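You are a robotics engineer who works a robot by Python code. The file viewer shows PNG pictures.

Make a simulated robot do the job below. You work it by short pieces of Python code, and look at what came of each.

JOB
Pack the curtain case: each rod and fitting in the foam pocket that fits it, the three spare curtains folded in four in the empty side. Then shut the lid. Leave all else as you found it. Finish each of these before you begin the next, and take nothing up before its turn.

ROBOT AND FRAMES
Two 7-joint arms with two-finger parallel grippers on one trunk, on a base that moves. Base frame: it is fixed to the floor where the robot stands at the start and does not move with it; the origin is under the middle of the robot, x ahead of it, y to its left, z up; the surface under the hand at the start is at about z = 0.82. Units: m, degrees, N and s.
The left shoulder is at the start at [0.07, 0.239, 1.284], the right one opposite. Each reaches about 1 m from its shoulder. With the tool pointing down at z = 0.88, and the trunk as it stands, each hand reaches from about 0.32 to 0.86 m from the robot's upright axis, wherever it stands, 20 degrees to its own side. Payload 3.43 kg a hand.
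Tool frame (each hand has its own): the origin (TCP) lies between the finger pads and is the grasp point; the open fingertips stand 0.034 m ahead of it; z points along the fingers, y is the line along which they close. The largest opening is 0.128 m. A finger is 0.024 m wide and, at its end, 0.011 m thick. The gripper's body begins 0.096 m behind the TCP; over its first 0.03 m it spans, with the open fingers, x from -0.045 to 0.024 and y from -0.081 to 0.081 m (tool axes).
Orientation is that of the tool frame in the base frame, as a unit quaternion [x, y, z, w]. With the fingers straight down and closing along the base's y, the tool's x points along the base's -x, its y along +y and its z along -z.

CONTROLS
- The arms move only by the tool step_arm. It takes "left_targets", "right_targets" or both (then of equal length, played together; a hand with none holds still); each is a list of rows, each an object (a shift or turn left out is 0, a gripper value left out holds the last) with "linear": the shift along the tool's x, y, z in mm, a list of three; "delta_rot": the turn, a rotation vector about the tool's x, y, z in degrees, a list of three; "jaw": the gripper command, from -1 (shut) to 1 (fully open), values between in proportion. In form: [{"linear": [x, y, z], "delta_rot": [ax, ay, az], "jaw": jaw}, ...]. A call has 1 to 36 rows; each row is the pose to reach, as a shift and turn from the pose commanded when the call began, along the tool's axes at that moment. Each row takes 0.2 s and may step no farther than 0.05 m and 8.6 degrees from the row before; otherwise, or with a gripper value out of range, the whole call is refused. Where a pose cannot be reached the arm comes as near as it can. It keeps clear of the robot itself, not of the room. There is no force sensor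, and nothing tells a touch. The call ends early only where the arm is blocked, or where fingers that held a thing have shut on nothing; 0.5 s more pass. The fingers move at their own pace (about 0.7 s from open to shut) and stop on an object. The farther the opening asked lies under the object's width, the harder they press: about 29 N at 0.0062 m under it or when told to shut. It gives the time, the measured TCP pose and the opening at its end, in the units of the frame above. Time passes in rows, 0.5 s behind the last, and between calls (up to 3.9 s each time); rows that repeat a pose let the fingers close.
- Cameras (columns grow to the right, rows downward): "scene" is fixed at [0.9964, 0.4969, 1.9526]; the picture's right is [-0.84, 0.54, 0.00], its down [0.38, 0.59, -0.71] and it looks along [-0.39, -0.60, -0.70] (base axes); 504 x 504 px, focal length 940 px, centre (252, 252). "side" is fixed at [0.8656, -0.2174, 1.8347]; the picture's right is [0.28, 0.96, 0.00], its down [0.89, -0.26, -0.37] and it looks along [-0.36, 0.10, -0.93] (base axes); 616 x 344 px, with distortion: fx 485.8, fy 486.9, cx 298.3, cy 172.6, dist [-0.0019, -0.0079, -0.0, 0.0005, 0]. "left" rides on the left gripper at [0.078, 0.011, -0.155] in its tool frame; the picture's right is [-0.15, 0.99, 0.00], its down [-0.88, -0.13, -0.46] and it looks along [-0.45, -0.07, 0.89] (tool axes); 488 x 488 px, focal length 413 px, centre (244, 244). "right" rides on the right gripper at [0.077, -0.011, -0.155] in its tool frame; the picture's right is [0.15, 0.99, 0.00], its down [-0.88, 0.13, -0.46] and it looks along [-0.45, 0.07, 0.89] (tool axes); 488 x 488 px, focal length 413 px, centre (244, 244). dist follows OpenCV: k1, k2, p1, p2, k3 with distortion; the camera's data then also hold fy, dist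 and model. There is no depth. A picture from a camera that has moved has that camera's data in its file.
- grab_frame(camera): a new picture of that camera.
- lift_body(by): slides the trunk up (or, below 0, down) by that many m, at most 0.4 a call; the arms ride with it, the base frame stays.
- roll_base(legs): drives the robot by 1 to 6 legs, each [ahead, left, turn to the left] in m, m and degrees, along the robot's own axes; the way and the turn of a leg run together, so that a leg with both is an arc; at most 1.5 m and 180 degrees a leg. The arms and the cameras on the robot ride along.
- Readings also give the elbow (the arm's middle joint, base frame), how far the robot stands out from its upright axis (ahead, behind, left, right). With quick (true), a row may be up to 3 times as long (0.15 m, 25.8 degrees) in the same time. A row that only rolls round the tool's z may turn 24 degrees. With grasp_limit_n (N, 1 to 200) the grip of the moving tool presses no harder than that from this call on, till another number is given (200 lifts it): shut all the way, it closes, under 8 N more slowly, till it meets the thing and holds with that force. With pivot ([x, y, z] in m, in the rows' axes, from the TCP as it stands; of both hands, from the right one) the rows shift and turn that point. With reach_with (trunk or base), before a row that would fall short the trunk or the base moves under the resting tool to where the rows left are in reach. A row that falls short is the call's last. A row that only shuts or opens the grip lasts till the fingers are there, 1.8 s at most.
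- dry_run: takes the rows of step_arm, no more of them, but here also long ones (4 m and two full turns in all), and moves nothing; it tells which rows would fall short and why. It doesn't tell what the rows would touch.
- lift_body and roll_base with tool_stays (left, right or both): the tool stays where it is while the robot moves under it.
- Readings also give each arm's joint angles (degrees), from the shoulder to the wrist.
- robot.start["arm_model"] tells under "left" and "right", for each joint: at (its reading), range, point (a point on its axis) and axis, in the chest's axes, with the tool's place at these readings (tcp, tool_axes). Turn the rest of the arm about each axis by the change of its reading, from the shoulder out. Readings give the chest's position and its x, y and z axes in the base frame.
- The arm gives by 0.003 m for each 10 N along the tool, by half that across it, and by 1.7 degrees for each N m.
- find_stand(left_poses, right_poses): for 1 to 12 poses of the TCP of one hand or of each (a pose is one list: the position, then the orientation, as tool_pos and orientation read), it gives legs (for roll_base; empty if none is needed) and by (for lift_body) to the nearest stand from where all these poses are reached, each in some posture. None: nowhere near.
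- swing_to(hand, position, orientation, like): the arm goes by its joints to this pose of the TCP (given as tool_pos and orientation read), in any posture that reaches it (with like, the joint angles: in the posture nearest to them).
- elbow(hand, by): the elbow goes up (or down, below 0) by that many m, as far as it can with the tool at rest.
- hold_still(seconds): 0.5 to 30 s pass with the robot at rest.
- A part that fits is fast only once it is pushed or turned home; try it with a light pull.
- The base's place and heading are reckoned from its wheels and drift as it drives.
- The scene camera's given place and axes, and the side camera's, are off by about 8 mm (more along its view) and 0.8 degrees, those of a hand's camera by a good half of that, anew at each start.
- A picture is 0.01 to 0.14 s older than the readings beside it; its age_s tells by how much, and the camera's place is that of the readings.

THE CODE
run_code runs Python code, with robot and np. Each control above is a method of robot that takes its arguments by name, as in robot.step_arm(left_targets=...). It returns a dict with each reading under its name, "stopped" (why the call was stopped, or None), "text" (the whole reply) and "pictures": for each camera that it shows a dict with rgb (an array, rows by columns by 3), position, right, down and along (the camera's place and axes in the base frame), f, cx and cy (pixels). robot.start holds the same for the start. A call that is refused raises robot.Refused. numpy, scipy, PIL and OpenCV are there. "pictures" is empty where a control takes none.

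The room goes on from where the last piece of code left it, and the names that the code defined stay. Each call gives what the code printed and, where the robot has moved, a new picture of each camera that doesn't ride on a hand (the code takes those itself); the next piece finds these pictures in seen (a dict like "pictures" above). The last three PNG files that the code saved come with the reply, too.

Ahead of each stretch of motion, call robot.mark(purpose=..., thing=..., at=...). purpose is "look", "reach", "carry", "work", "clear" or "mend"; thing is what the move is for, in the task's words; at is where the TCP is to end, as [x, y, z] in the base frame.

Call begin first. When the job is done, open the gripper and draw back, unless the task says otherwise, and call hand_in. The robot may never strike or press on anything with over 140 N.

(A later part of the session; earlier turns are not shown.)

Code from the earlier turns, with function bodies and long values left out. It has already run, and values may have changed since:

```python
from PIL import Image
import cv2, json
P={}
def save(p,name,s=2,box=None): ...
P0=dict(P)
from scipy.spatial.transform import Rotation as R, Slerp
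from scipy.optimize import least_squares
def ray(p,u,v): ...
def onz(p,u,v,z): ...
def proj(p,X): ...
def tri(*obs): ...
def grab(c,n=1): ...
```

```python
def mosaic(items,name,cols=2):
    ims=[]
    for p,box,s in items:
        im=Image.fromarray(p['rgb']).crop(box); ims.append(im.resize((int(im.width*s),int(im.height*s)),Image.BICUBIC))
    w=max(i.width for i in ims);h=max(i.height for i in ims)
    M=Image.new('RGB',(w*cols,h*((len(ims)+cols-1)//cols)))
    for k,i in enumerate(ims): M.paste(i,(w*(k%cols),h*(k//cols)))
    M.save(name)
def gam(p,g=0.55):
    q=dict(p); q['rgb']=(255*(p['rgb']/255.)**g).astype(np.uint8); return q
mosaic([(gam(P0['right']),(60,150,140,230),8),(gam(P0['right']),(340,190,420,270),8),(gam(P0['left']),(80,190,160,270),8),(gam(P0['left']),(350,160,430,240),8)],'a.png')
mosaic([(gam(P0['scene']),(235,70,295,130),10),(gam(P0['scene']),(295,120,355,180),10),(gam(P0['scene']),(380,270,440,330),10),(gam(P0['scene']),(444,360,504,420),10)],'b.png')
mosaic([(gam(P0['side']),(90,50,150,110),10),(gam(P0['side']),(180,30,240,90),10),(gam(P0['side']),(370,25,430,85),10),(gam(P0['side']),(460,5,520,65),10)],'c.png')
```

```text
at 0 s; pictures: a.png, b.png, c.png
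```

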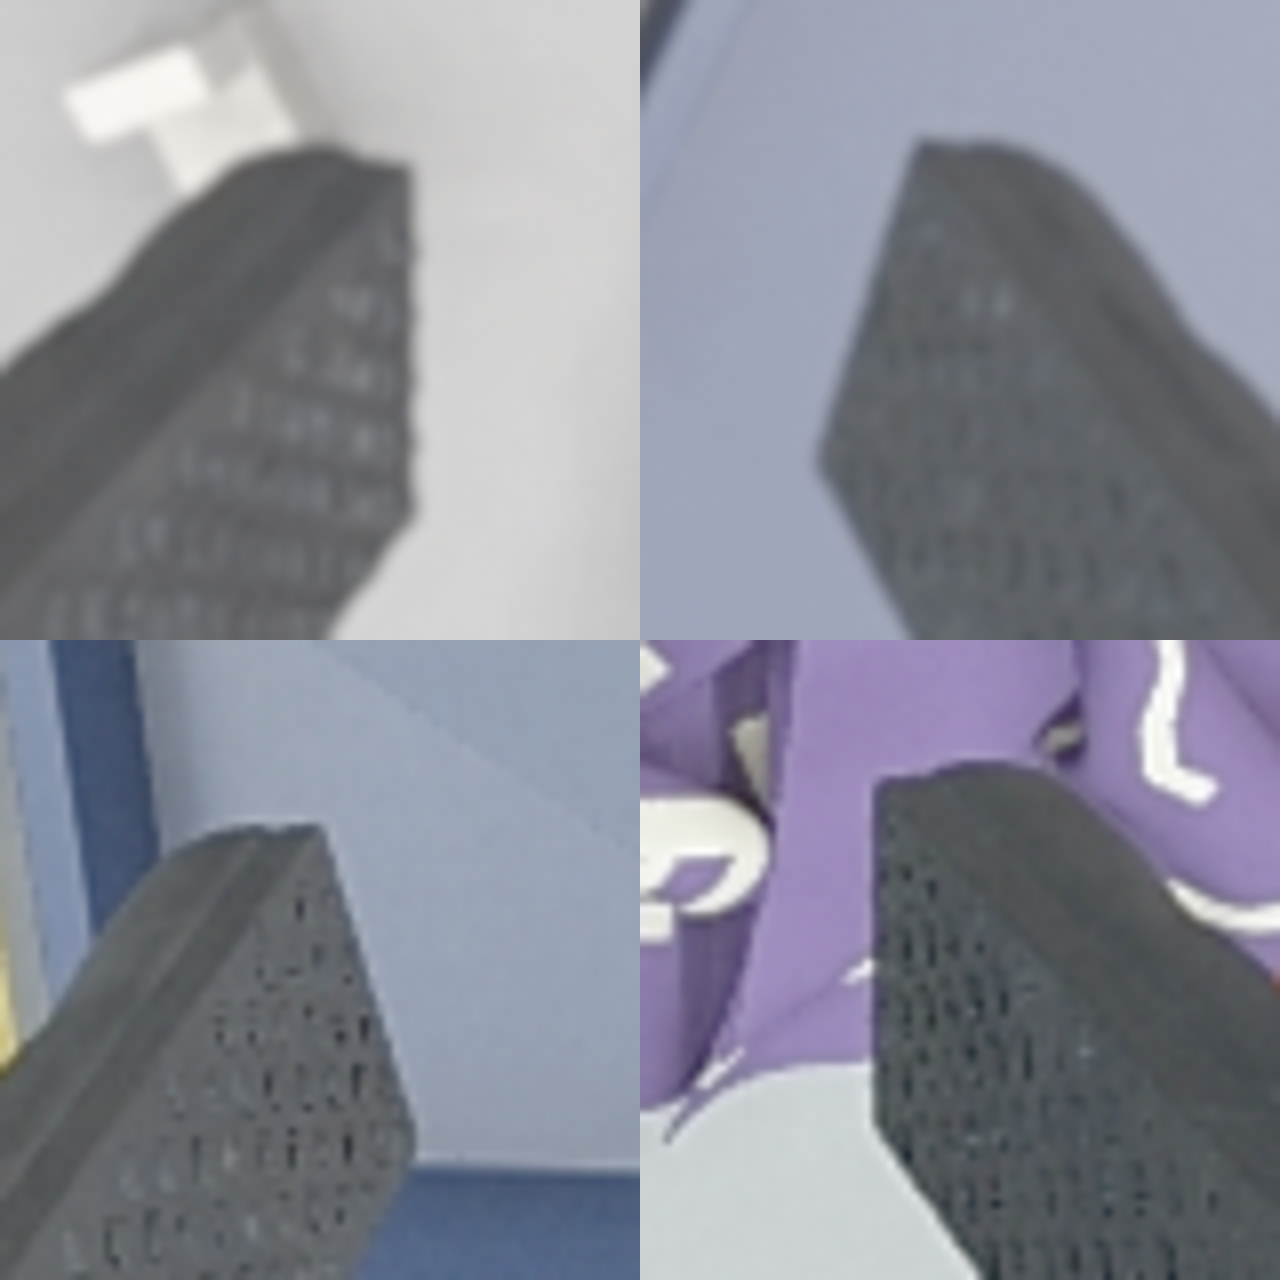

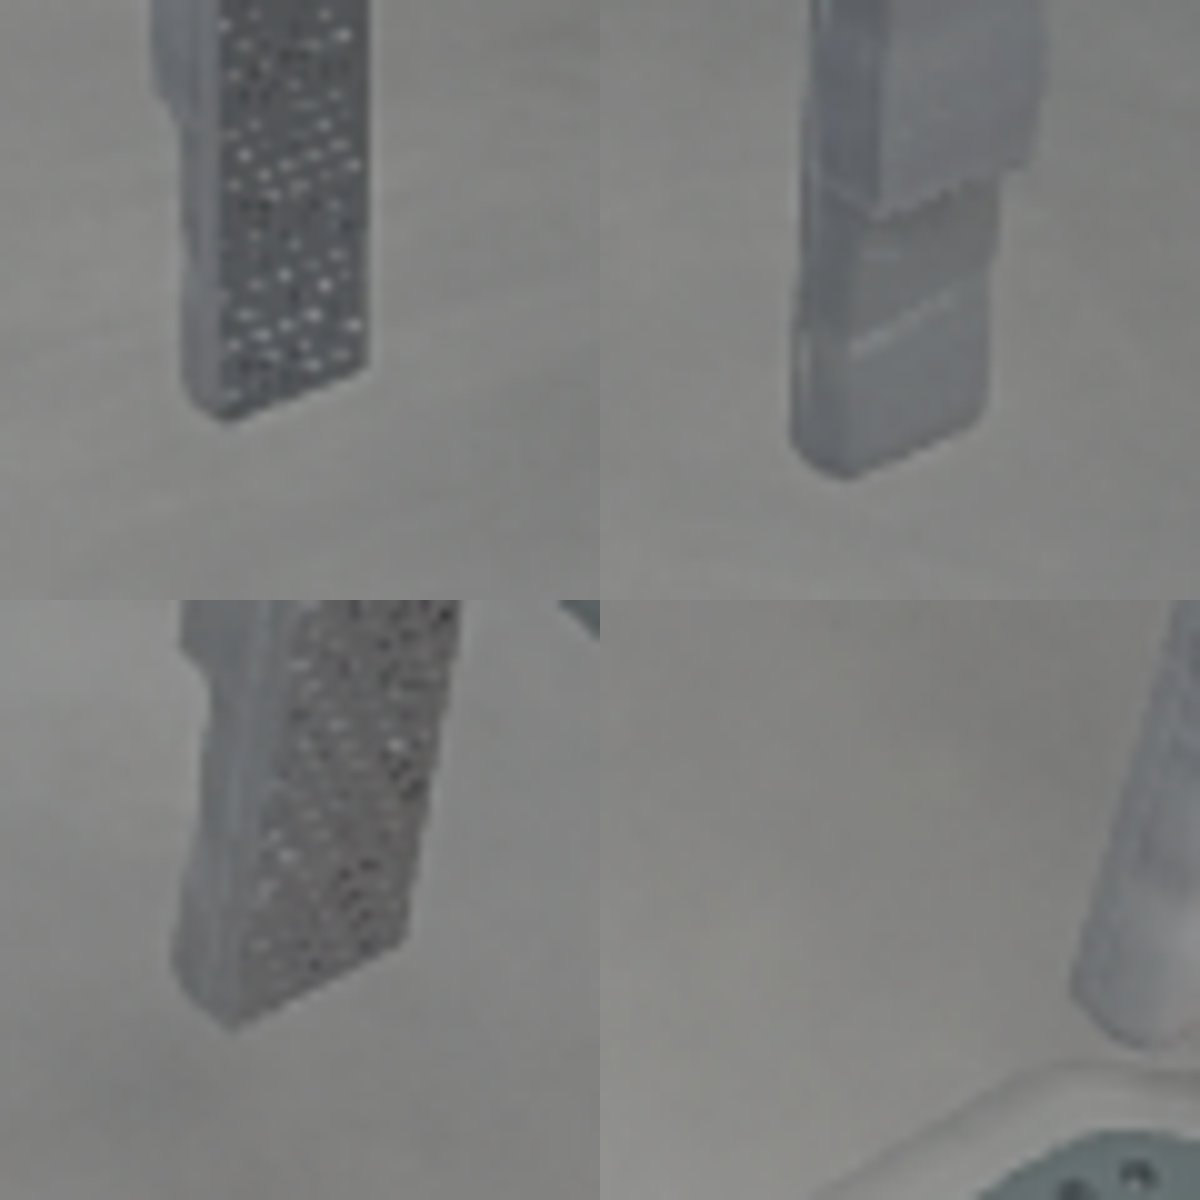

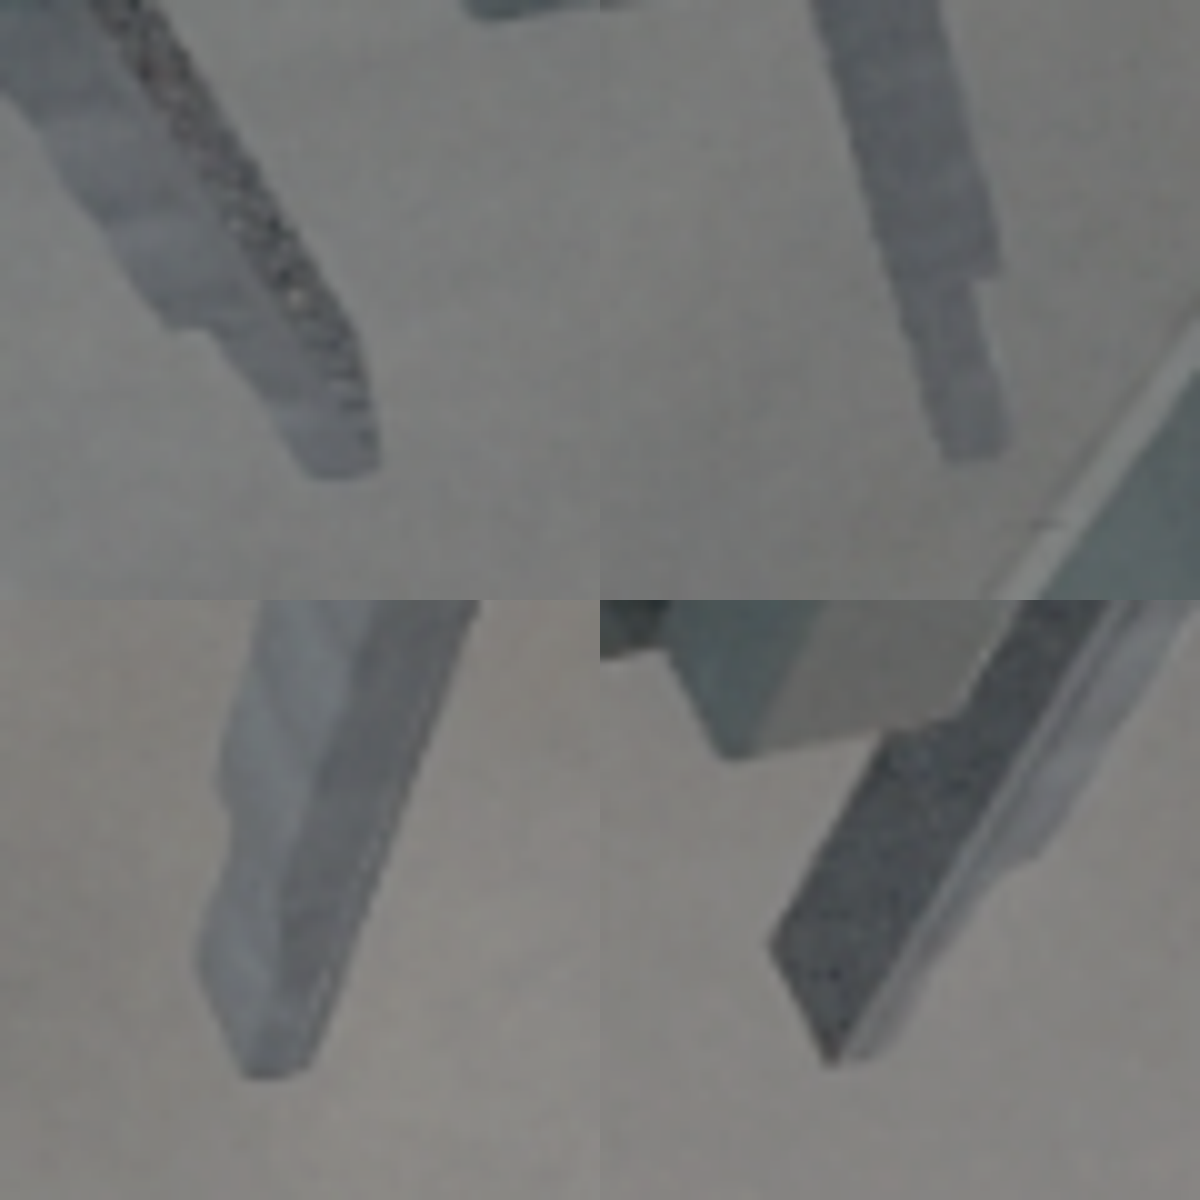

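```python
def rd():
    return robot.grab_frame(camera='side')
def pose(r,h): return np.array(r[h+'_tool_pos'],float),R.from_quat(r[h+'_orientation'])
CAL={c:np.zeros(6) for c in ['scene','side','left','right']}
def corr(p,c,x=None):
    x=CAL[c] if x is None else x
    M=np.stack([p['right'],p['down'],p['along']],1)
    U,_,V=np.linalg.svd(M);M=U@V
    q=dict(p); q['position']=p['position']+M@x[3:]
    M2=M@R.from_rotvec(x[:3]).as_matrix()
    q['right'],q['down'],q['along']=M2.T
    return q
FR={}  # frame name -> (cam, raw picture)
for c in P0: FR[c+'0']=(c,P0[c])
OBS=[] # (frame, pointname, u, v, sigma)
def add(fr,d,s=1,off=(0,0),sig=0.4):
    for k,(u,v) in d.items(): OBS.append((fr,k,off[0]+u/s,off[1]+v/s,sig))
add('scene0',dict(Sfr=(407,659),Sfl=(435,722),Snr=(1033,457),Snl=(1064,514),Mfr=(391,793),Mfl=(419,861),Mnr=(1154,540),Mnl=(1188,599),Lfr=(375,935),Lfl=(404,1007),Lnr=(1278,627),
 B1fr=(375,458),B1fl=(425,571),B1nr=(456,434),B1nl=(505,545),B2fr=(224,506),B2fl=(272,620),B2nr=(307,480),B2nl=(355,594),C1=(1016,318),C2=(875,362),C3=(733,408),C4=(588,454)),5,(90,250))
add('right0',dict(Snr=(762,456),Snl=(850,486),Sfr=(531,1110),Sfl=(606,1134),Mnr=(946,438),Mnl=(1033,467),Mfr=(647,1205),Mfl=(719,1226),Lnr=(1134,417),Lnl=(1219,447),Lfr=(757,1295),Lfl=(828,1315),
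 B1nr=(322,911),B1nl=(471,958),B1fr=(297,991),B1fl=(448,1036),B2nr=(280,1054),B2nl=(426,1098),B2fr=(258,1128),B2fl=(404,1170),C1=(590,314),C2=(533,499),C3=(480,669),C4=(431,827)),5,(120,20))
add('left0',dict(Mnr=(12,364),Mnl=(108,366),Mfr=(189,1200),Mfl=(267,1203),Lnr=(168,284),Lnl=(266,289),Lfr=(342,1262),Sfr=(31,1138),Sfl=(112,1140)),5)
add('side0',dict(Snr=(1375,239),Snl=(1443,233),Sfr=(1399,793),Sfl=(1474,787),Mnr=(1493,179),Mnl=(1559,174),Mfr=(1533,839),Mfl=(1607,832),Lnr=(1608,119),Lnl=(1673,114),Lfr=(1666,887),Lfl=(1741,881),
 B1nr=(1171,689),B1nl=(1307,677),B1fr=(1174,767),B1fl=(1311,754),B2nr=(1175,825),B2nl=(1313,814),B2fr=(1178,908),B2fl=(1317,894),C1=(1227,205),C2=(1231,327),C3=(1234,455),C4=(1238,585)),6,(0,130))
# bracket 2 top corners: left cam & side ; purple corner
add('left0',dict(K2a=(1432,67),K2b=(1486,150),K2c=(1339,270),K2d=(1283,188),pc=(1545,1083)),5)
add('side0',dict(K2a=(1216,337),K2b=(1237,354),K2c=(1189,391),K2d=(1169,372),pc=(1356,697)),3,sig=0.6)
KN=[] # (frame, toolpose, sx, sy, opening, u, v)
r0=robot.start
TL,TR=pose(r0,'left'),pose(r0,'right')
def kn(fr,T,sx,sy,u,v,op=0.1279): KN.append((fr,T,sx,sy,op,u,v))
kn('right0',TR,1,-1,60+412/8,150+164/8); kn('right0',TR,-1,-1,60+417/8,150+518/8)
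kn('right0',TR,1,1,340+(918-640)/8,190+138/8); kn('right0',TR,-1,1,340+(815-640)/8,190+462/8)
kn('left0',TL,1,-1,80+322/8,190+(824-640)/8); kn('left0',TL,-1,-1,80+418/8,190+(1148-640)/8)
kn('left0',TL,1,1,350+(874-640)/8,160+(780-640)/8); kn('left0',TL,-1,1,350+(873-640)/8,160+(1122-640)/8)
kn('scene0',TR,-1,-1,235+22.3,70+42.6); kn('scene0',TR,1,-1,235+37.0,70+37.0)
kn('scene0',TL,-1,-1,380+23.2,270+43.3); kn('scene0',TL,1,-1,380+40.7,270+34.2)
kn('side0',TR,-1,-1,90+38.2,50+47.0); kn('side0',TR,-1,1,180+34.5,30+46.6)
kn('side0',TL,-1,1,460+23.2,5+46.8); kn('side0',TL,1,1,460+16.8,5+34.3);kn('side0',TL,-1,-1,370+31.0,25+46.8)
PT={}
def BA(verbose=True):
    names=sorted({o[1] for o in OBS}); 
    names=[n for n in names if sum(o[1]==n for o in OBS)>1]
    idx={n:i for i,n in enumerate(names)}
    X0=[]
    for n in names:
        X0.append(PT[n] if n in PT else tri(*[(corr(FR[o[0]][1],FR[o[0]][0]),o[2],o[3]) for o in OBS if o[1]==n])[0])
    cams=list(CAL)
    byf={f:[o for o in OBS if o[0]==f and o[1] in idx] for f in FR}
    hf=[f for f in FR if FR[f][0] in('left','right')]
    nh=len(hf)
    def res(x,parts=False):
        cal={c:x[6*i:6*i+6] for i,c in enumerate(cams)}
        w,zt=x[24:26]; J=x[26:26+6*nh].reshape(-1,6); X=x[26+6*nh:].reshape(-1,3)
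        out=[];info={}
        cp={}
        for f,(c,p) in FR.items():
            cp[f]=corr(p,c,cal[c])
            q=corr(p,c,cal[c]+J[hf.index(f)]) if f in hf else cp[f]
            if byf[f]:
                e=(proj(q,X[[idx[o[1]] for o in byf[f]]])-np.array([o[2:4] for o in byf[f]]))
                info[f]=e; out.append((e/np.array([[o[4]] for o in byf[f]])).ravel())
        ek=[]
        for f,T,sx,sy,op,u,v in KN:
            e=proj(cp[f],T[0]+T[1].apply([sx*w,sy*op/2,zt]))[0]-[u,v]; ek.append(e); out.append(e/1.0)
        info['kn']=np.array(ek)
        for c in cams:
            k=0.55 if c in('left','right') else 1
            out.append(cal[c]/(k*np.array([.01,.01,.01,.006,.006,.01])))
        out.append([(w-0.012)/0.001,(zt-0.034)/0.0007])
        out.append((J/np.array([.001,.001,.001,.0005,.0005,.0005])).ravel())
        # foam top is level
        fo=[i for n,i in idx.items() if n[0] in 'SMLBC']
        out.append((X[fo,2]-X[fo,2].mean())/0.0003)
        return info if parts else np.concatenate(out)
    x0=np.concatenate([CAL[c] for c in cams]+[[0.012,0.034],np.zeros(6*nh),np.ravel(X0)])
    s=least_squares(res,x0,loss='soft_l1',f_scale=2,x_scale=0.001)
    for i,c in enumerate(cams): CAL[c]=s.x[6*i:6*i+6]
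    for n,i in idx.items(): PT[n]=s.x[26+6*nh+3*i:29+6*nh+3*i]
    if verbose:
        for c in cams: print(c,np.degrees(CAL[c][:3]),CAL[c][3:]*1000)
        print('w,zt',s.x[24:26])
        for f,e in res(s.x,True).items(): print(f,'rms',np.sqrt((e**2).mean()).round(2),'max',np.abs(e).max().round(2))
    return res(s.x,True)
info=BA()
print(info['kn'])
for n in PT: print(n,PT[n])
```

```text
scene [-0.2228 -0.2738  0.1172] [-3.2705 -1.8962 -6.7643]
side [-0.4928  0.1668 -0.4267] [ 0.2333 -5.8334 -2.0098]
left [-0.053   0.1896 -0.0847] [-3.8068 -3.0909 -2.2734]
right [-0.1726 -0.0437  0.1119] [ 1.4018 -0.996  -1.443 ]
w,zt [0.0115 0.0341]
scene0 rms 0.18 max 0.5
side0 rms 0.46 max 2.63
left0 rms 0.12 max 0.27
right0 rms 0.16 max 0.44
kn rms 0.4 max 1.02
[[ 0.904  -0.0106]
 [ 0.2305 -0.05  ]
 [-0.6161 -0.1258]
 [-0.4686  0.0982]
 [-0.2986 -0.2183]
 [-0.1063 -0.5821]
 [ 0.2276 -0.0257]
 [ 0.08    0.6862]
 [-0.162  -0.6833]
 [-0.4226 -0.6974]
 [ 0.3459  0.0009]
 [ 0.062   0.0197]
 [ 0.1302 -0.0733]
 [-0.6089  0.0247]
 [-0.2236 -0.0961]
 [ 0.0024 -0.0262]
 [ 1.0223 -0.299 ]]
B1fl [ 0.6212 -0.3131  0.8462]
B1fr [ 0.6128 -0.3591  0.8463]
B1nl [ 0.5954 -0.3089  0.8461]
B1nr [ 0.5866 -0.3541  0.8463]
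B2fl [ 0.6684 -0.3217  0.8462]
B2fr [ 0.6602 -0.3676  0.8463]
B2nl [ 0.6426 -0.3172  0.8462]
B2nr [ 0.6338 -0.3627  0.8463]
C1 [ 0.415  -0.2991  0.8463]
C2 [ 0.4624 -0.3077  0.8463]
C3 [ 0.5096 -0.3164  0.8463]
C4 [ 0.5567 -0.325   0.8463]
K2a [0.4172 0.1663 0.8579]
K2b [0.4366 0.1774 0.8594]
K2c [0.4577 0.1387 0.8569]
K2d [0.4376 0.1273 0.8561]
Lfl [ 0.7021 -0.1824  0.8462]
Lfr [ 0.6975 -0.2068  0.8463]
Lnl [ 0.4239 -0.132   0.8462]
Lnr [ 0.4194 -0.156   0.8463]
Mfl [ 0.6744 -0.2225  0.8462]
Mfr [ 0.6698 -0.2465  0.8463]
Mnl [ 0.4357 -0.1789  0.8463]
Mnr [ 0.4315 -0.203   0.8463]
Sfl [ 0.6468 -0.2622  0.8463]
Sfr [ 0.6423 -0.2865  0.8463]
Snl [ 0.4474 -0.2256  0.8463]
Snr [ 0.443  -0.2497  0.8463]
pc [0.7019 0.1782 0.8208]
at 0 s; pictures: none, as the robot has not moved
```

```python
def C(f): return corr(FR[f][1],FR[f][0])
sc,sd,lf,rt=C('scene0'),C('side0'),C('left0'),C('right0')
d=(PT['Lfl']+PT['Lfr']-PT['Lnl']-PT['Lnr']); YAW=np.degrees(np.arctan2(d[1],d[0]));print(YAW)
Rc=R.from_euler('z',YAW,degrees=True)
def W(u,v,z): return Rc.apply([u,v,z])
def UV(X): return Rc.inv().apply(X)
for n in PT: print(n,UV(PT[n]))
s2=lambda u,v:(sc,50+u/6,130+v/6)
d2=lambda u,v:(sd,u/6,130+v/6)
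s3=lambda u,v:(sc,u/3,v/3)
d3=lambda u,v:(sd,u/3,v/3)
for n,o in dict(tube1=[s2(214,497),d2(202,955)],tube2=[s2(462,608),d2(440,778)],ball1=[s2(189,732),d2(454,1030)],ball2=[s2(234,927),d2(690,1034)],
  rodL=[s2(1211,648),d2(710,235)],rodM=[s2(1025,648),d2(645,366)],rodS=[s2(838,643),d2(573,501)],
  Ka=[s2(634,780),d2(686,690)],Kb=[s2(700,810),d2(743,642)],Kc=[s2(612,912),d2(817,732)],Kd=[s2(541,880),d2(760,782)],
  rimnr=[s3(905,817),d2(1062,90)],rimfr=[s3(332,993),d2(1066,990)],lidr=[s3(38,538),d2(683,1214)],lidl=[s3(352,1415),d3(1417,891)],
  h1=[s3(75,775),d3(745,993)],h2=[s3(180,1040),d3(1035,965)]).items():
    X,e=tri(*o);print(n,X,UV(X),e)
def ortho(p,z,u0,u1,v0,v1,res=0.0005):
    vs=np.arange(v0,v1,res)+res/2;us=np.arange(u0,u1,res)+res/2
    V,U=np.meshgrid(vs,us)
    X=Rc.apply(np.stack([U.ravel(),V.ravel(),np.full(U.size,z)],1))
    uv=proj(p,X).reshape(U.shape+(2,)).astype(np.float32)-0.5
    return cv2.remap(p['rgb'],uv[...,0],uv[...,1],cv2.INTER_CUBIC)
def grid(im,u0,v0,res,step=0.05):
    im=im.copy();h,w=im.shape[:2]
    ov=im.copy()
    for u in np.arange(np.ceil(u0/step)*step,u0+h*res,step):
        y=int(round((u-u0)/res));cv2.line(ov,(0,y),(w,y),(0,255,255),1);cv2.putText(im,'%.2f'%u,(2,y-2),0,0.5,(255,255,0),1)
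    for v in np.arange(np.ceil(v0/step)*step,v0+w*res,step):
        x=int(round((v-v0)/res));cv2.line(ov,(x,0),(x,h),(0,255,255),1);cv2.putText(im,'%.2f'%v,(x+2,14),0,0.5,(255,255,0),1)
    return cv2.addWeighted(im,0.7,ov,0.3,0)
def show(p,z,u0,u1,v0,v1,name,res=0.0005,step=0.05):
    Image.fromarray(grid(ortho(p,z,u0,u1,v0,v1,res),u0,v0,res,step)).save(name)
show(sd,0.82,0.3,1.0,-0.75,0.9,'a.png',0.001)
show(sc,0.8463,0.35,0.8,-0.32,0.2,'b.png',0.0004)
```

```text
-10.312263578613948
B1fl [ 0.6672 -0.1968  0.8462]
B1fr [ 0.6671 -0.2436  0.8463]
B1nl [ 0.6411 -0.1974  0.8461]
B1nr [ 0.6405 -0.2434  0.8463]
B2fl [ 0.7152 -0.1968  0.8462]
B2fr [ 0.7153 -0.2434  0.8463]
B2nl [ 0.689  -0.197   0.8462]
B2nr [ 0.6885 -0.2434  0.8463]
C1 [ 0.4618 -0.22    0.8463]
C2 [ 0.51   -0.22    0.8463]
C3 [ 0.558  -0.2201  0.8463]
C4 [ 0.6059 -0.2201  0.8463]
K2a [0.3807 0.2383 0.8579]
K2b [0.3978 0.2527 0.8594]
K2c [0.4255 0.2184 0.8569]
K2d [0.4078 0.2036 0.8561]
Lfl [ 0.7234 -0.0538  0.8462]
Lfr [ 0.7233 -0.0786  0.8463]
Lnl [ 0.4407 -0.0539  0.8462]
Lnr [ 0.4406 -0.0784  0.8463]
Mfl [ 0.7033 -0.0981  0.8462]
Mfr [ 0.7032 -0.1226  0.8463]
Mnl [ 0.4606 -0.098   0.8463]
Mnr [ 0.4609 -0.1224  0.8463]
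Sfl [ 0.6833 -0.1421  0.8463]
Sfr [ 0.6832 -0.1669  0.8463]
Snl [ 0.4806 -0.1419  0.8463]
Snr [ 0.4805 -0.1664  0.8463]
pc [0.6586 0.301  0.8208]
tube1 [ 0.5917 -0.677   0.8615] [ 0.7033 -0.5602  0.8615] [0.0, 0.0]
tube2 [ 0.5543 -0.5944  0.8631] [ 0.6517 -0.4856  0.8631] [0.0003, 0.0003]
ball1 [ 0.6358 -0.6044  0.8499] [ 0.7337 -0.4808  0.8499] [0.0002, 0.0002]
ball2 [ 0.658  -0.5297  0.8495] [ 0.7422 -0.4034  0.8495] [0.0003, 0.0003]
rodL [ 0.3721 -0.4857  0.8394] [ 0.453  -0.4112  0.8394] [0.0, 0.0]
rodM [ 0.4161 -0.516   0.8381] [ 0.5017 -0.4332  0.8381] [0.0, 0.0]
rodS [ 0.4597 -0.5477  0.8375] [ 0.5503 -0.4566  0.8375] [0.0, 0.0]
Ka [ 0.5446 -0.5124  0.8577] [ 0.6275 -0.4066  0.8577] [0.0006, 0.0006]
Kb [ 0.5348 -0.4908  0.8595] [ 0.614  -0.3871  0.8595] [0.0003, 0.0003]
Kc [ 0.5723 -0.4717  0.8576] [ 0.6475 -0.3616  0.8576] [0.0007, 0.0007]
Kd [ 0.5833 -0.4929  0.8574] [ 0.6621 -0.3805  0.8574] [0.0, 0.0]
rimnr [ 0.3668 -0.3455  0.8729] [ 0.4227 -0.2743  0.8729] [0.0003, 0.0003]
rimfr [ 0.6808 -0.4034  0.8715] [ 0.742  -0.275   0.8715] [0.0006, 0.0006]
lidr [ 0.7654 -0.4267  1.1951] [ 0.8294 -0.2828  1.1951] [0.0003, 0.0003]
lidl [0.8483 0.0249 1.1975] [0.8301 0.1764 1.1975] [0.0008, 0.0008]
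h1 [ 0.8131 -0.2616  1.2199] [ 0.8468 -0.1119  1.2199] [0.0018, 0.0018]
h2 [ 0.8313 -0.1425  1.1979] [0.8433 0.0086 1.1979] [0.0006, 0.0006]
at 0 s; pictures: a.png, b.png
```

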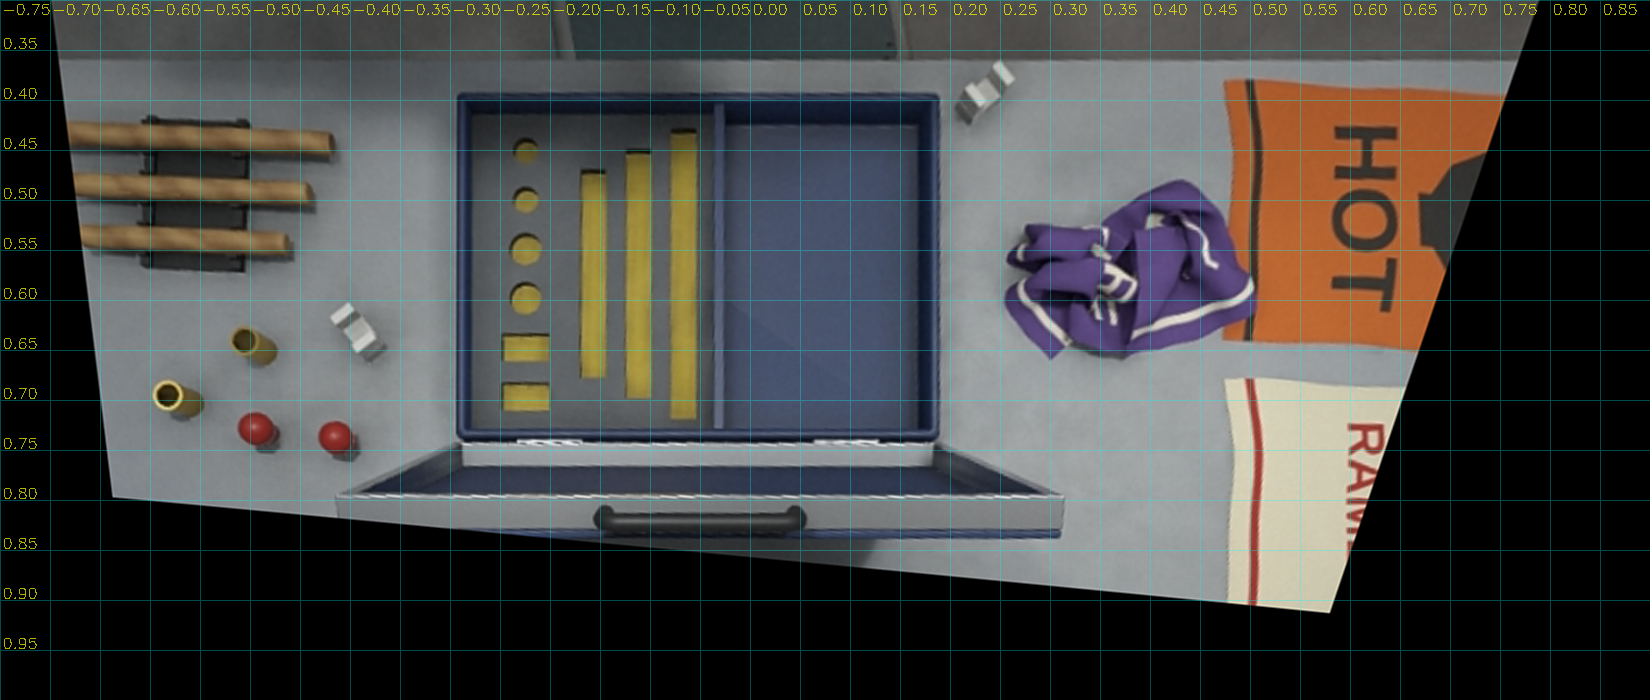

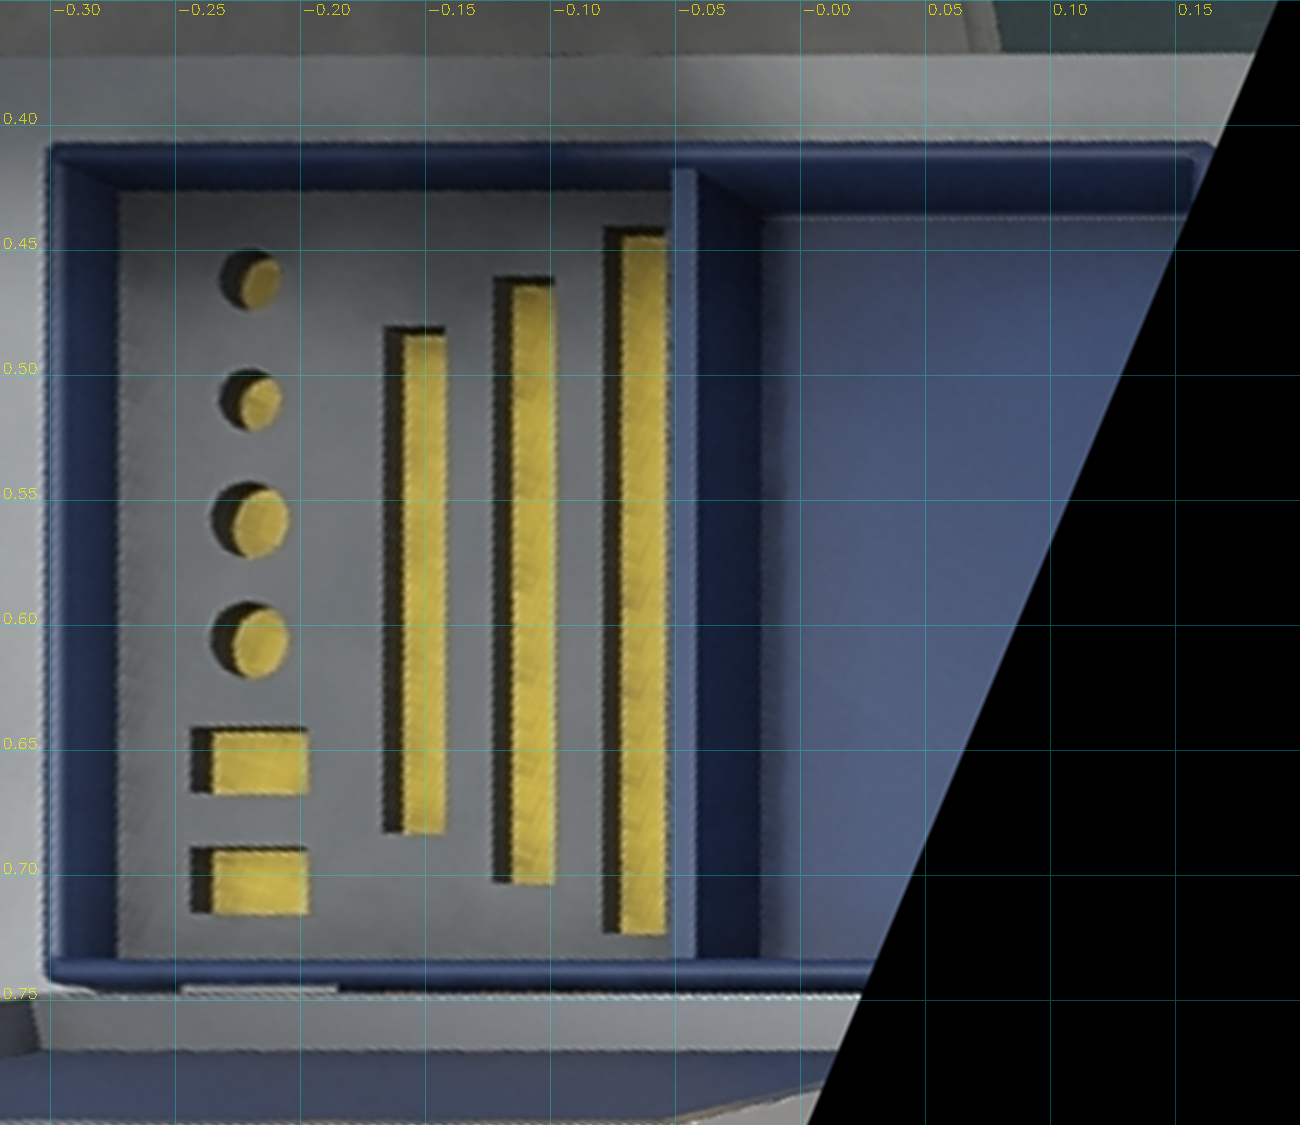

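```python
show(sc,0.838,0.40,0.60,-0.72,-0.38,'a.png',0.00025,0.02)
show(sd,0.838,0.40,0.80,-0.72,-0.34,'b.png',0.0003,0.02)
def Rdown(yaw): # yaw in table frame; 0 = closing along v, camera toward the robot
    return R.from_euler('z',YAW+yaw,degrees=True)*R.from_quat([0,1,0,0])
def PQ(u,v,z,yaw): return list(W(u,v,z))+list(Rdown(yaw).as_quat())
poses=[PQ(0.703,-0.56,0.875,-20),PQ(0.742,-0.403,0.875,0),PQ(0.45,-0.55,0.868,-90),PQ(0.55,-0.55,0.868,-90),PQ(0.582,-0.066,0.88,0),PQ(0.702,-0.22,0.88,0),PQ(0.462,-0.22,0.88,0)]
for p in poses: print(robot.find_stand(right_poses=[p])['text'])
print(robot.find_stand(right_poses=poses)['text'])
```

```text
legs: [[0.075, -0.075, 0.0]]
by: 0.0
legs: [[0.075, 0.0, 0.0]]
by: 0.0
legs: []
by: 0.0
legs: []
by: 0.0
legs: []
by: 0.0
legs: []
by: 0.0
legs: []
by: 0.0
legs: [[0.075, -0.075, 0.0]]
by: 0.0
at 0 s; pictures: scene, side, a.png, b.png
```

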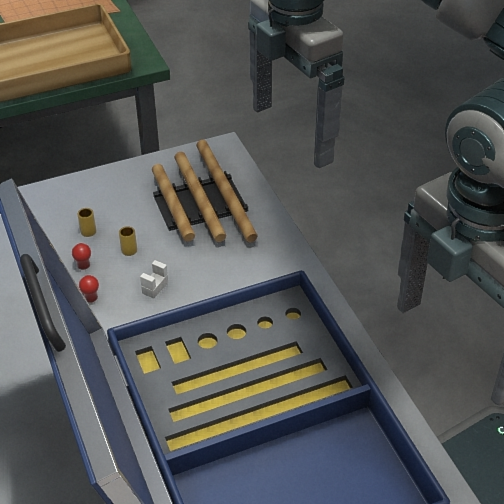

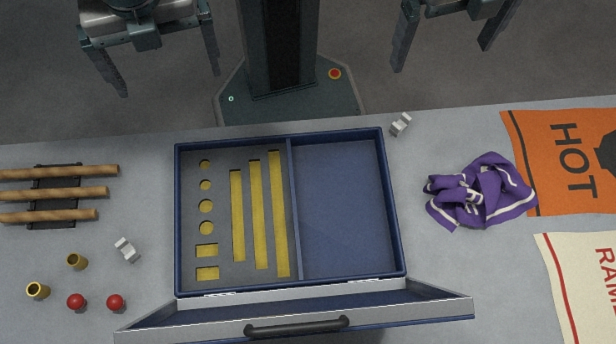

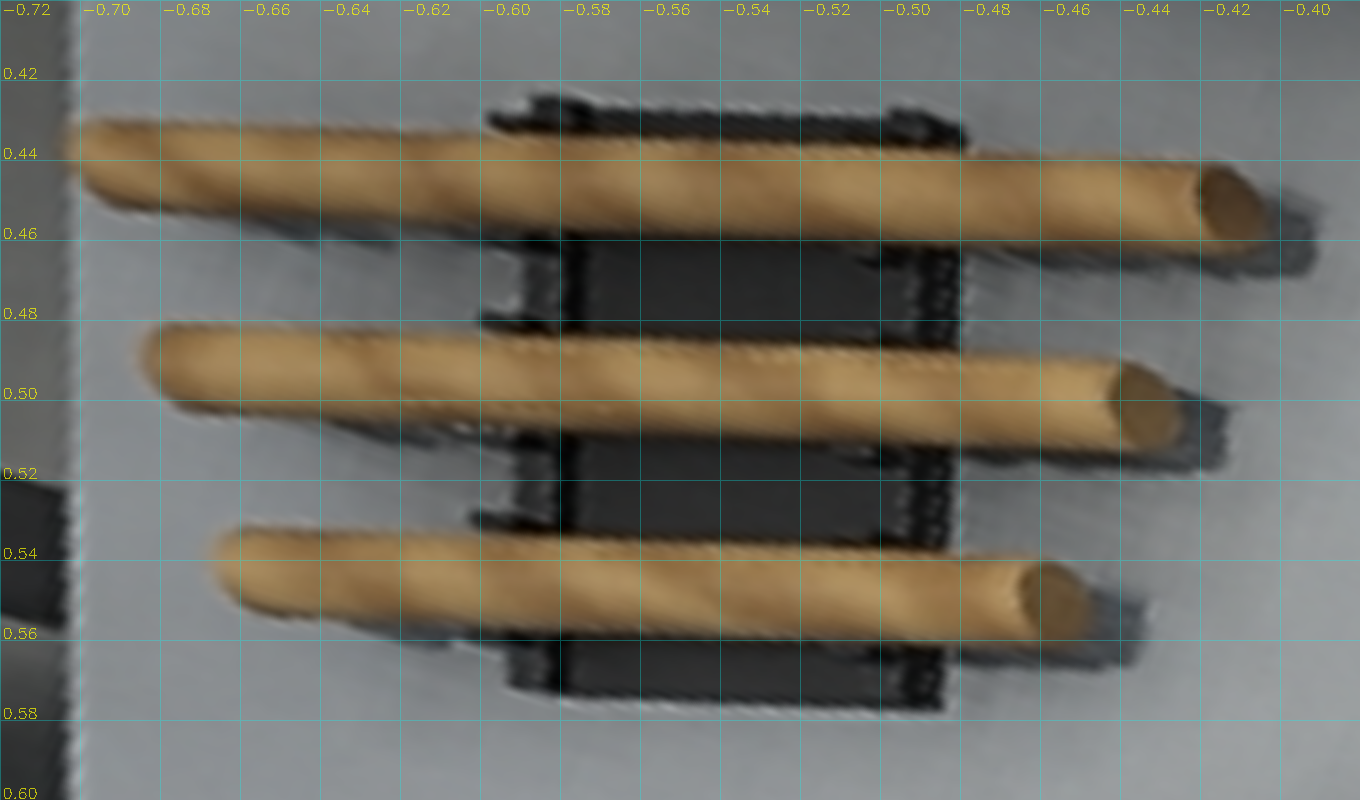

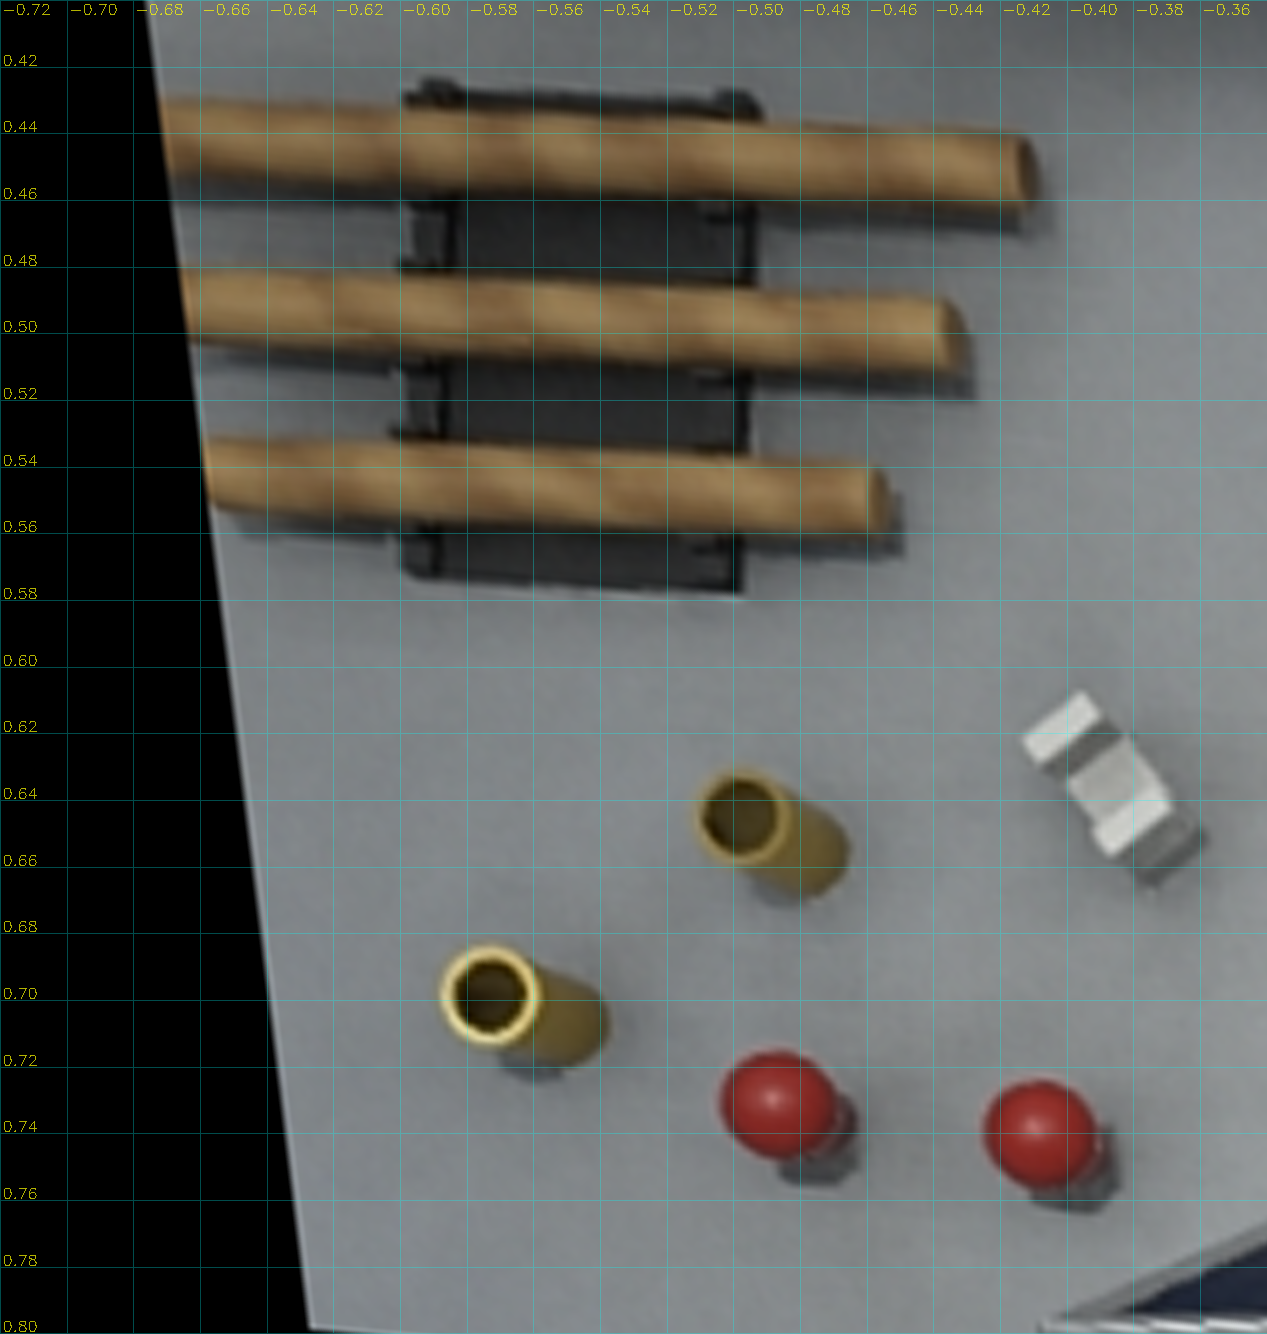

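```python
CMD={h:[pose(robot.start,h)[0],R.from_quat([0,1,0,0]),1.0] for h in('left','right')}
for h in CMD: CMD[h][1]=pose(robot.start,h)[1]
def jaw(op): return float(np.clip(op/0.064-1,-1,1))
def torows(h,seq,base=None):
    p0,r0=(base or CMD[h])[:2]
    return [dict(linear=[float(a) for a in r0.inv().apply(p-p0)*1000],delta_rot=[float(a) for a in np.degrees((r0.inv()*r).as_rotvec())],jaw=float(j)) for p,r,j in seq]
def dry(h,seq):
    r=robot.dry_run(**{h+'_targets':torows(h,seq)}); return r['text']
for nm,(u,v,z,y) in dict(tube1=(0.703,-0.56,0.872,-20),ball1=(0.734,-0.481,0.875,-20),ball2=(0.742,-0.403,0.875,0),rodm=(0.45,-0.55,0.868,-90),rodp=(0.45,-0.55,0.868,90)).items():
    print(nm,dry('right',[(W(u,v,z+0.12),Rdown(y),0),(W(u,v,z),Rdown(y),0)]))
AM=robot.start['arm_model']
def fk(h,q,chest=None):
    m=AM[h];pts=np.array(m['point']);ax=np.array(m['axis']);ax=ax/np.linalg.norm(ax,axis=1)[:,None]
    Rm=np.eye(3);t=np.zeros(3);out=[]
    for i in range(7):
        out.append(Rm@pts[i]+t)
        Ri=R.from_rotvec(ax[i]*np.radians(q[i]-m['at'][i])).as_matrix()
        t=t+Rm@(pts[i]-Ri@pts[i]);Rm=Rm@Ri
    return Rm@np.array(m['tcp'])+t,Rm@np.array(m['tool_axes']).T,np.array(out)
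print(fk('right',AM['right']['at']))
```

```text
tube1 every row is in reach
ball1 every row is in reach
ball2 every row is in reach
rodm every row is in reach
rodp right hand would fall short: row 1, 2 (row 1: joint 7 at its end (1 is at the shoulder); short by 0.224 m and 42.0 degrees; another posture of the arm reaches the last pose; with reach_with the robot looks for a place from which the rows are in reach)
(array([ 0.4262, -0.2881, -0.0295]), array([[-1.    ,  0.0015,  0.0073],
       [ 0.0015,  1.    ,  0.0014],
       [-0.0073,  0.0014, -1.    ]]), array([[ 0.0653, -0.1623,  0.0007],
       [ 0.0653, -0.2384,  0.0008],
       [ 0.1201, -0.3475,  0.041 ],
       [ 0.2729, -0.5849,  0.1473],
       [ 0.3389, -0.4987,  0.1768],
       [ 0.4245, -0.2885,  0.2065],
       [ 0.4249, -0.2884,  0.1515]]))
at 0 s; pictures: scene, side
```

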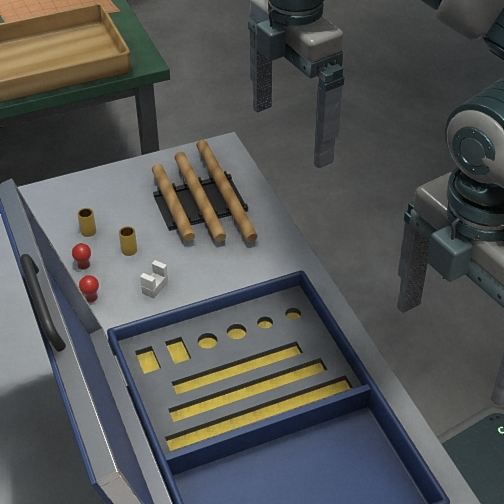

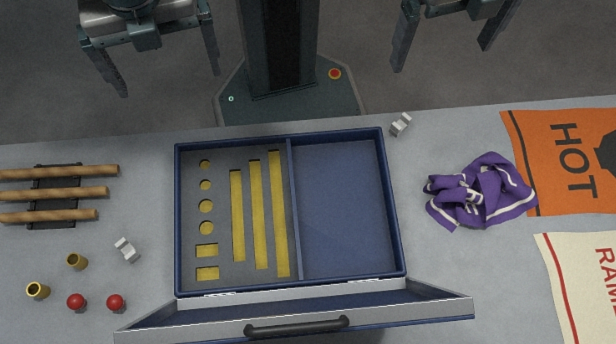

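```python
def dense(start,wps,blend=0.04):
    # wps: list of (pos,rot,jaw[,speed m/row[,blend]])
    K=[tuple(start[:3])+(None,0)]+[tuple(w)+(0.04,blend)[len(w)-3:] for w in wps]
    Pn=np.array([k[0] for k in K]);n=len(K)-1
    sl=Slerp(np.arange(n+1),R.concatenate([k[1] for k in K]))
    L=np.linalg.norm(np.diff(Pn,axis=0),axis=1)+1e-9
    s=np.linspace(0,n,n*200+1)
    P_=np.stack([np.interp(s,np.arange(n+1),Pn[:,i]) for i in range(3)],1)
    for i in range(1,n):
        b=min(K[i][4],0.5*L[i-1],0.5*L[i])
        if b<1e-4: continue
        a0,a1=i-b/L[i-1],i+b/L[i]
        A=Pn[i]+(Pn[i-1]-Pn[i])*b/L[i-1];B=Pn[i]+(Pn[i+1]-Pn[i])*b/L[i]
        m=(s>a0)&(s<a1)
        t=np.where(s[m]<i,0.5*(s[m]-a0)/(i-a0),0.5+0.5*(s[m]-i)/(a1-i))[:,None]
        P_[m]=(1-t)**2*A+2*t*(1-t)*Pn[i]+t**2*B
    Rs=sl(s);J=np.interp(s,np.arange(n+1),[k[2] for k in K])
    V=np.array([K[min(int(x)+1,n)][3] for x in s[:-1]])
    dp=np.linalg.norm(np.diff(P_,axis=0),axis=1);dr=np.degrees((Rs[:-1].inv()*Rs[1:]).magnitude())
    dt=np.maximum(np.maximum(dp/V,dr/8.0),np.abs(np.diff(J))/0.5)+1e-7
    return P_,Rs,J,np.concatenate([[0],np.cumsum(dt)])
def ease(T,n=None):
    # time samples with a gentle first and last row
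    if n is None: n=max(int(np.ceil(T+1.0)),2)
    w=np.ones(n);w[0]=w[-1]=0.5
    return np.cumsum(w)/w.sum()*T
def sample(D,ts):
    P_,Rs,J,T=D
    sl=Slerp(T,Rs);ts=np.clip(ts,0,T[-1])
    return [(np.array([np.interp(t,T,P_[:,i]) for i in range(3)]),sl(t),float(np.interp(t,T,J))) for t in ts]
def plan(h,wps,start=None,blend=0.04,n=None):
    D=dense(start or CMD[h],wps,blend);return sample(D,ease(D[3][-1],n))
LAST={}
def status(r,hs=('left','right')):
    for h in hs:
        p,q=pose(r,h)
        print(h,'uvz',UV(p),'err mm',((p-CMD[h][0])*1000).round(1),'deg',np.degrees((q*CMD[h][1].inv()).as_rotvec()).round(2),'open',r[h+'_opening'],'q',r[h+'_joint angles'])
    print('t',r['time'],'stopped',r['stopped'],'chest',r['chest position'])
def play(left=None,right=None,quiet=False,**kw):
    S={h:list(s) for h,s in (('left',left),('right',right)) if s}
    n=max(len(s) for s in S.values())
    for s in S.values(): s+= [s[-1]]*(n-len(s))
    for i in range(0,n,36):
        r=robot.step_arm(**{h+'_targets':torows(h,s[i:i+36]) for h,s in S.items()},**kw)
        LAST['r']=r
        for h,s in S.items(): CMD[h]=list(s[i:i+36][-1])
        if r['stopped'] or 'short' in r['text']:
            print('!!',r['text']);break
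    if not quiet: status(r,S.keys())
    return r
def go(h,wps,**kw): return play(**{h:plan(h,wps)},**kw)
def wp(u,v,z,yaw,op,*a): return (W(u,v,z),Rdown(yaw),jaw(op))+a
def snap(c,name,n=3):
    p=grab(c,n);FR[name]=(c,p);return C(name)
robot.mark(purpose='reach',thing='long rod',at=list(map(float,W(0.4464,-0.5528,0.868))))
r=go('right',[wp(0.450,-0.495,1.04,-92.2,0.042,0.045)])
print(r['text'])
p=snap('right','r1');save(p,'a.png',3)
```

```text
right uvz [ 0.4486 -0.4948  1.0415] err mm [-1.3  0.5  1.5] deg [ 0.05 -0.25  0.17] open 0.0421 q [118.5, 101.5, -114.4, 123.3, -92.8, 95.7, -54.8]
t 4.1 stopped None chest [0.0036, -0.0019, 1.2841]
time: 4.1
left_tool_pos: [0.5118, 0.1038, 1.2678]
left_orientation: [0.0, 1.0, 0.001, -0.001]
left_opening: 0.1279
left_joint angles: [115.0, 30.3, -87.6, 107.9, -64.7, 97.2, -100.3]
left_elbow: [0.42, 0.427, 1.449]
right_tool_pos: [0.3528, -0.5671, 1.0415]
right_orientation: [0.779, 0.627, 0.002, 0.001]
right_opening: 0.0421
right_joint angles: [118.5, 101.5, -114.4, 123.3, -92.8, 95.7, -54.8]
right_elbow: [0.027, -0.665, 1.246]
right joints allow a turn about the tool's z of: [220.0, -110.0]
trunk travel left (down, up): [-0.764, 0.176]
robot x, y, heading: [0.0005, -0.0021, -0.1]
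stands out: [0.56, 0.3, 0.49, 0.74]
chest position: [0.0036, -0.0019, 1.2841]
chest axes: [[1.0, -0.0001, -0.0028], [0.0001, 1.0, 0.0015], [0.0028, -0.0015, 1.0]]
at 4 s; pictures: scene, side, a.png
```

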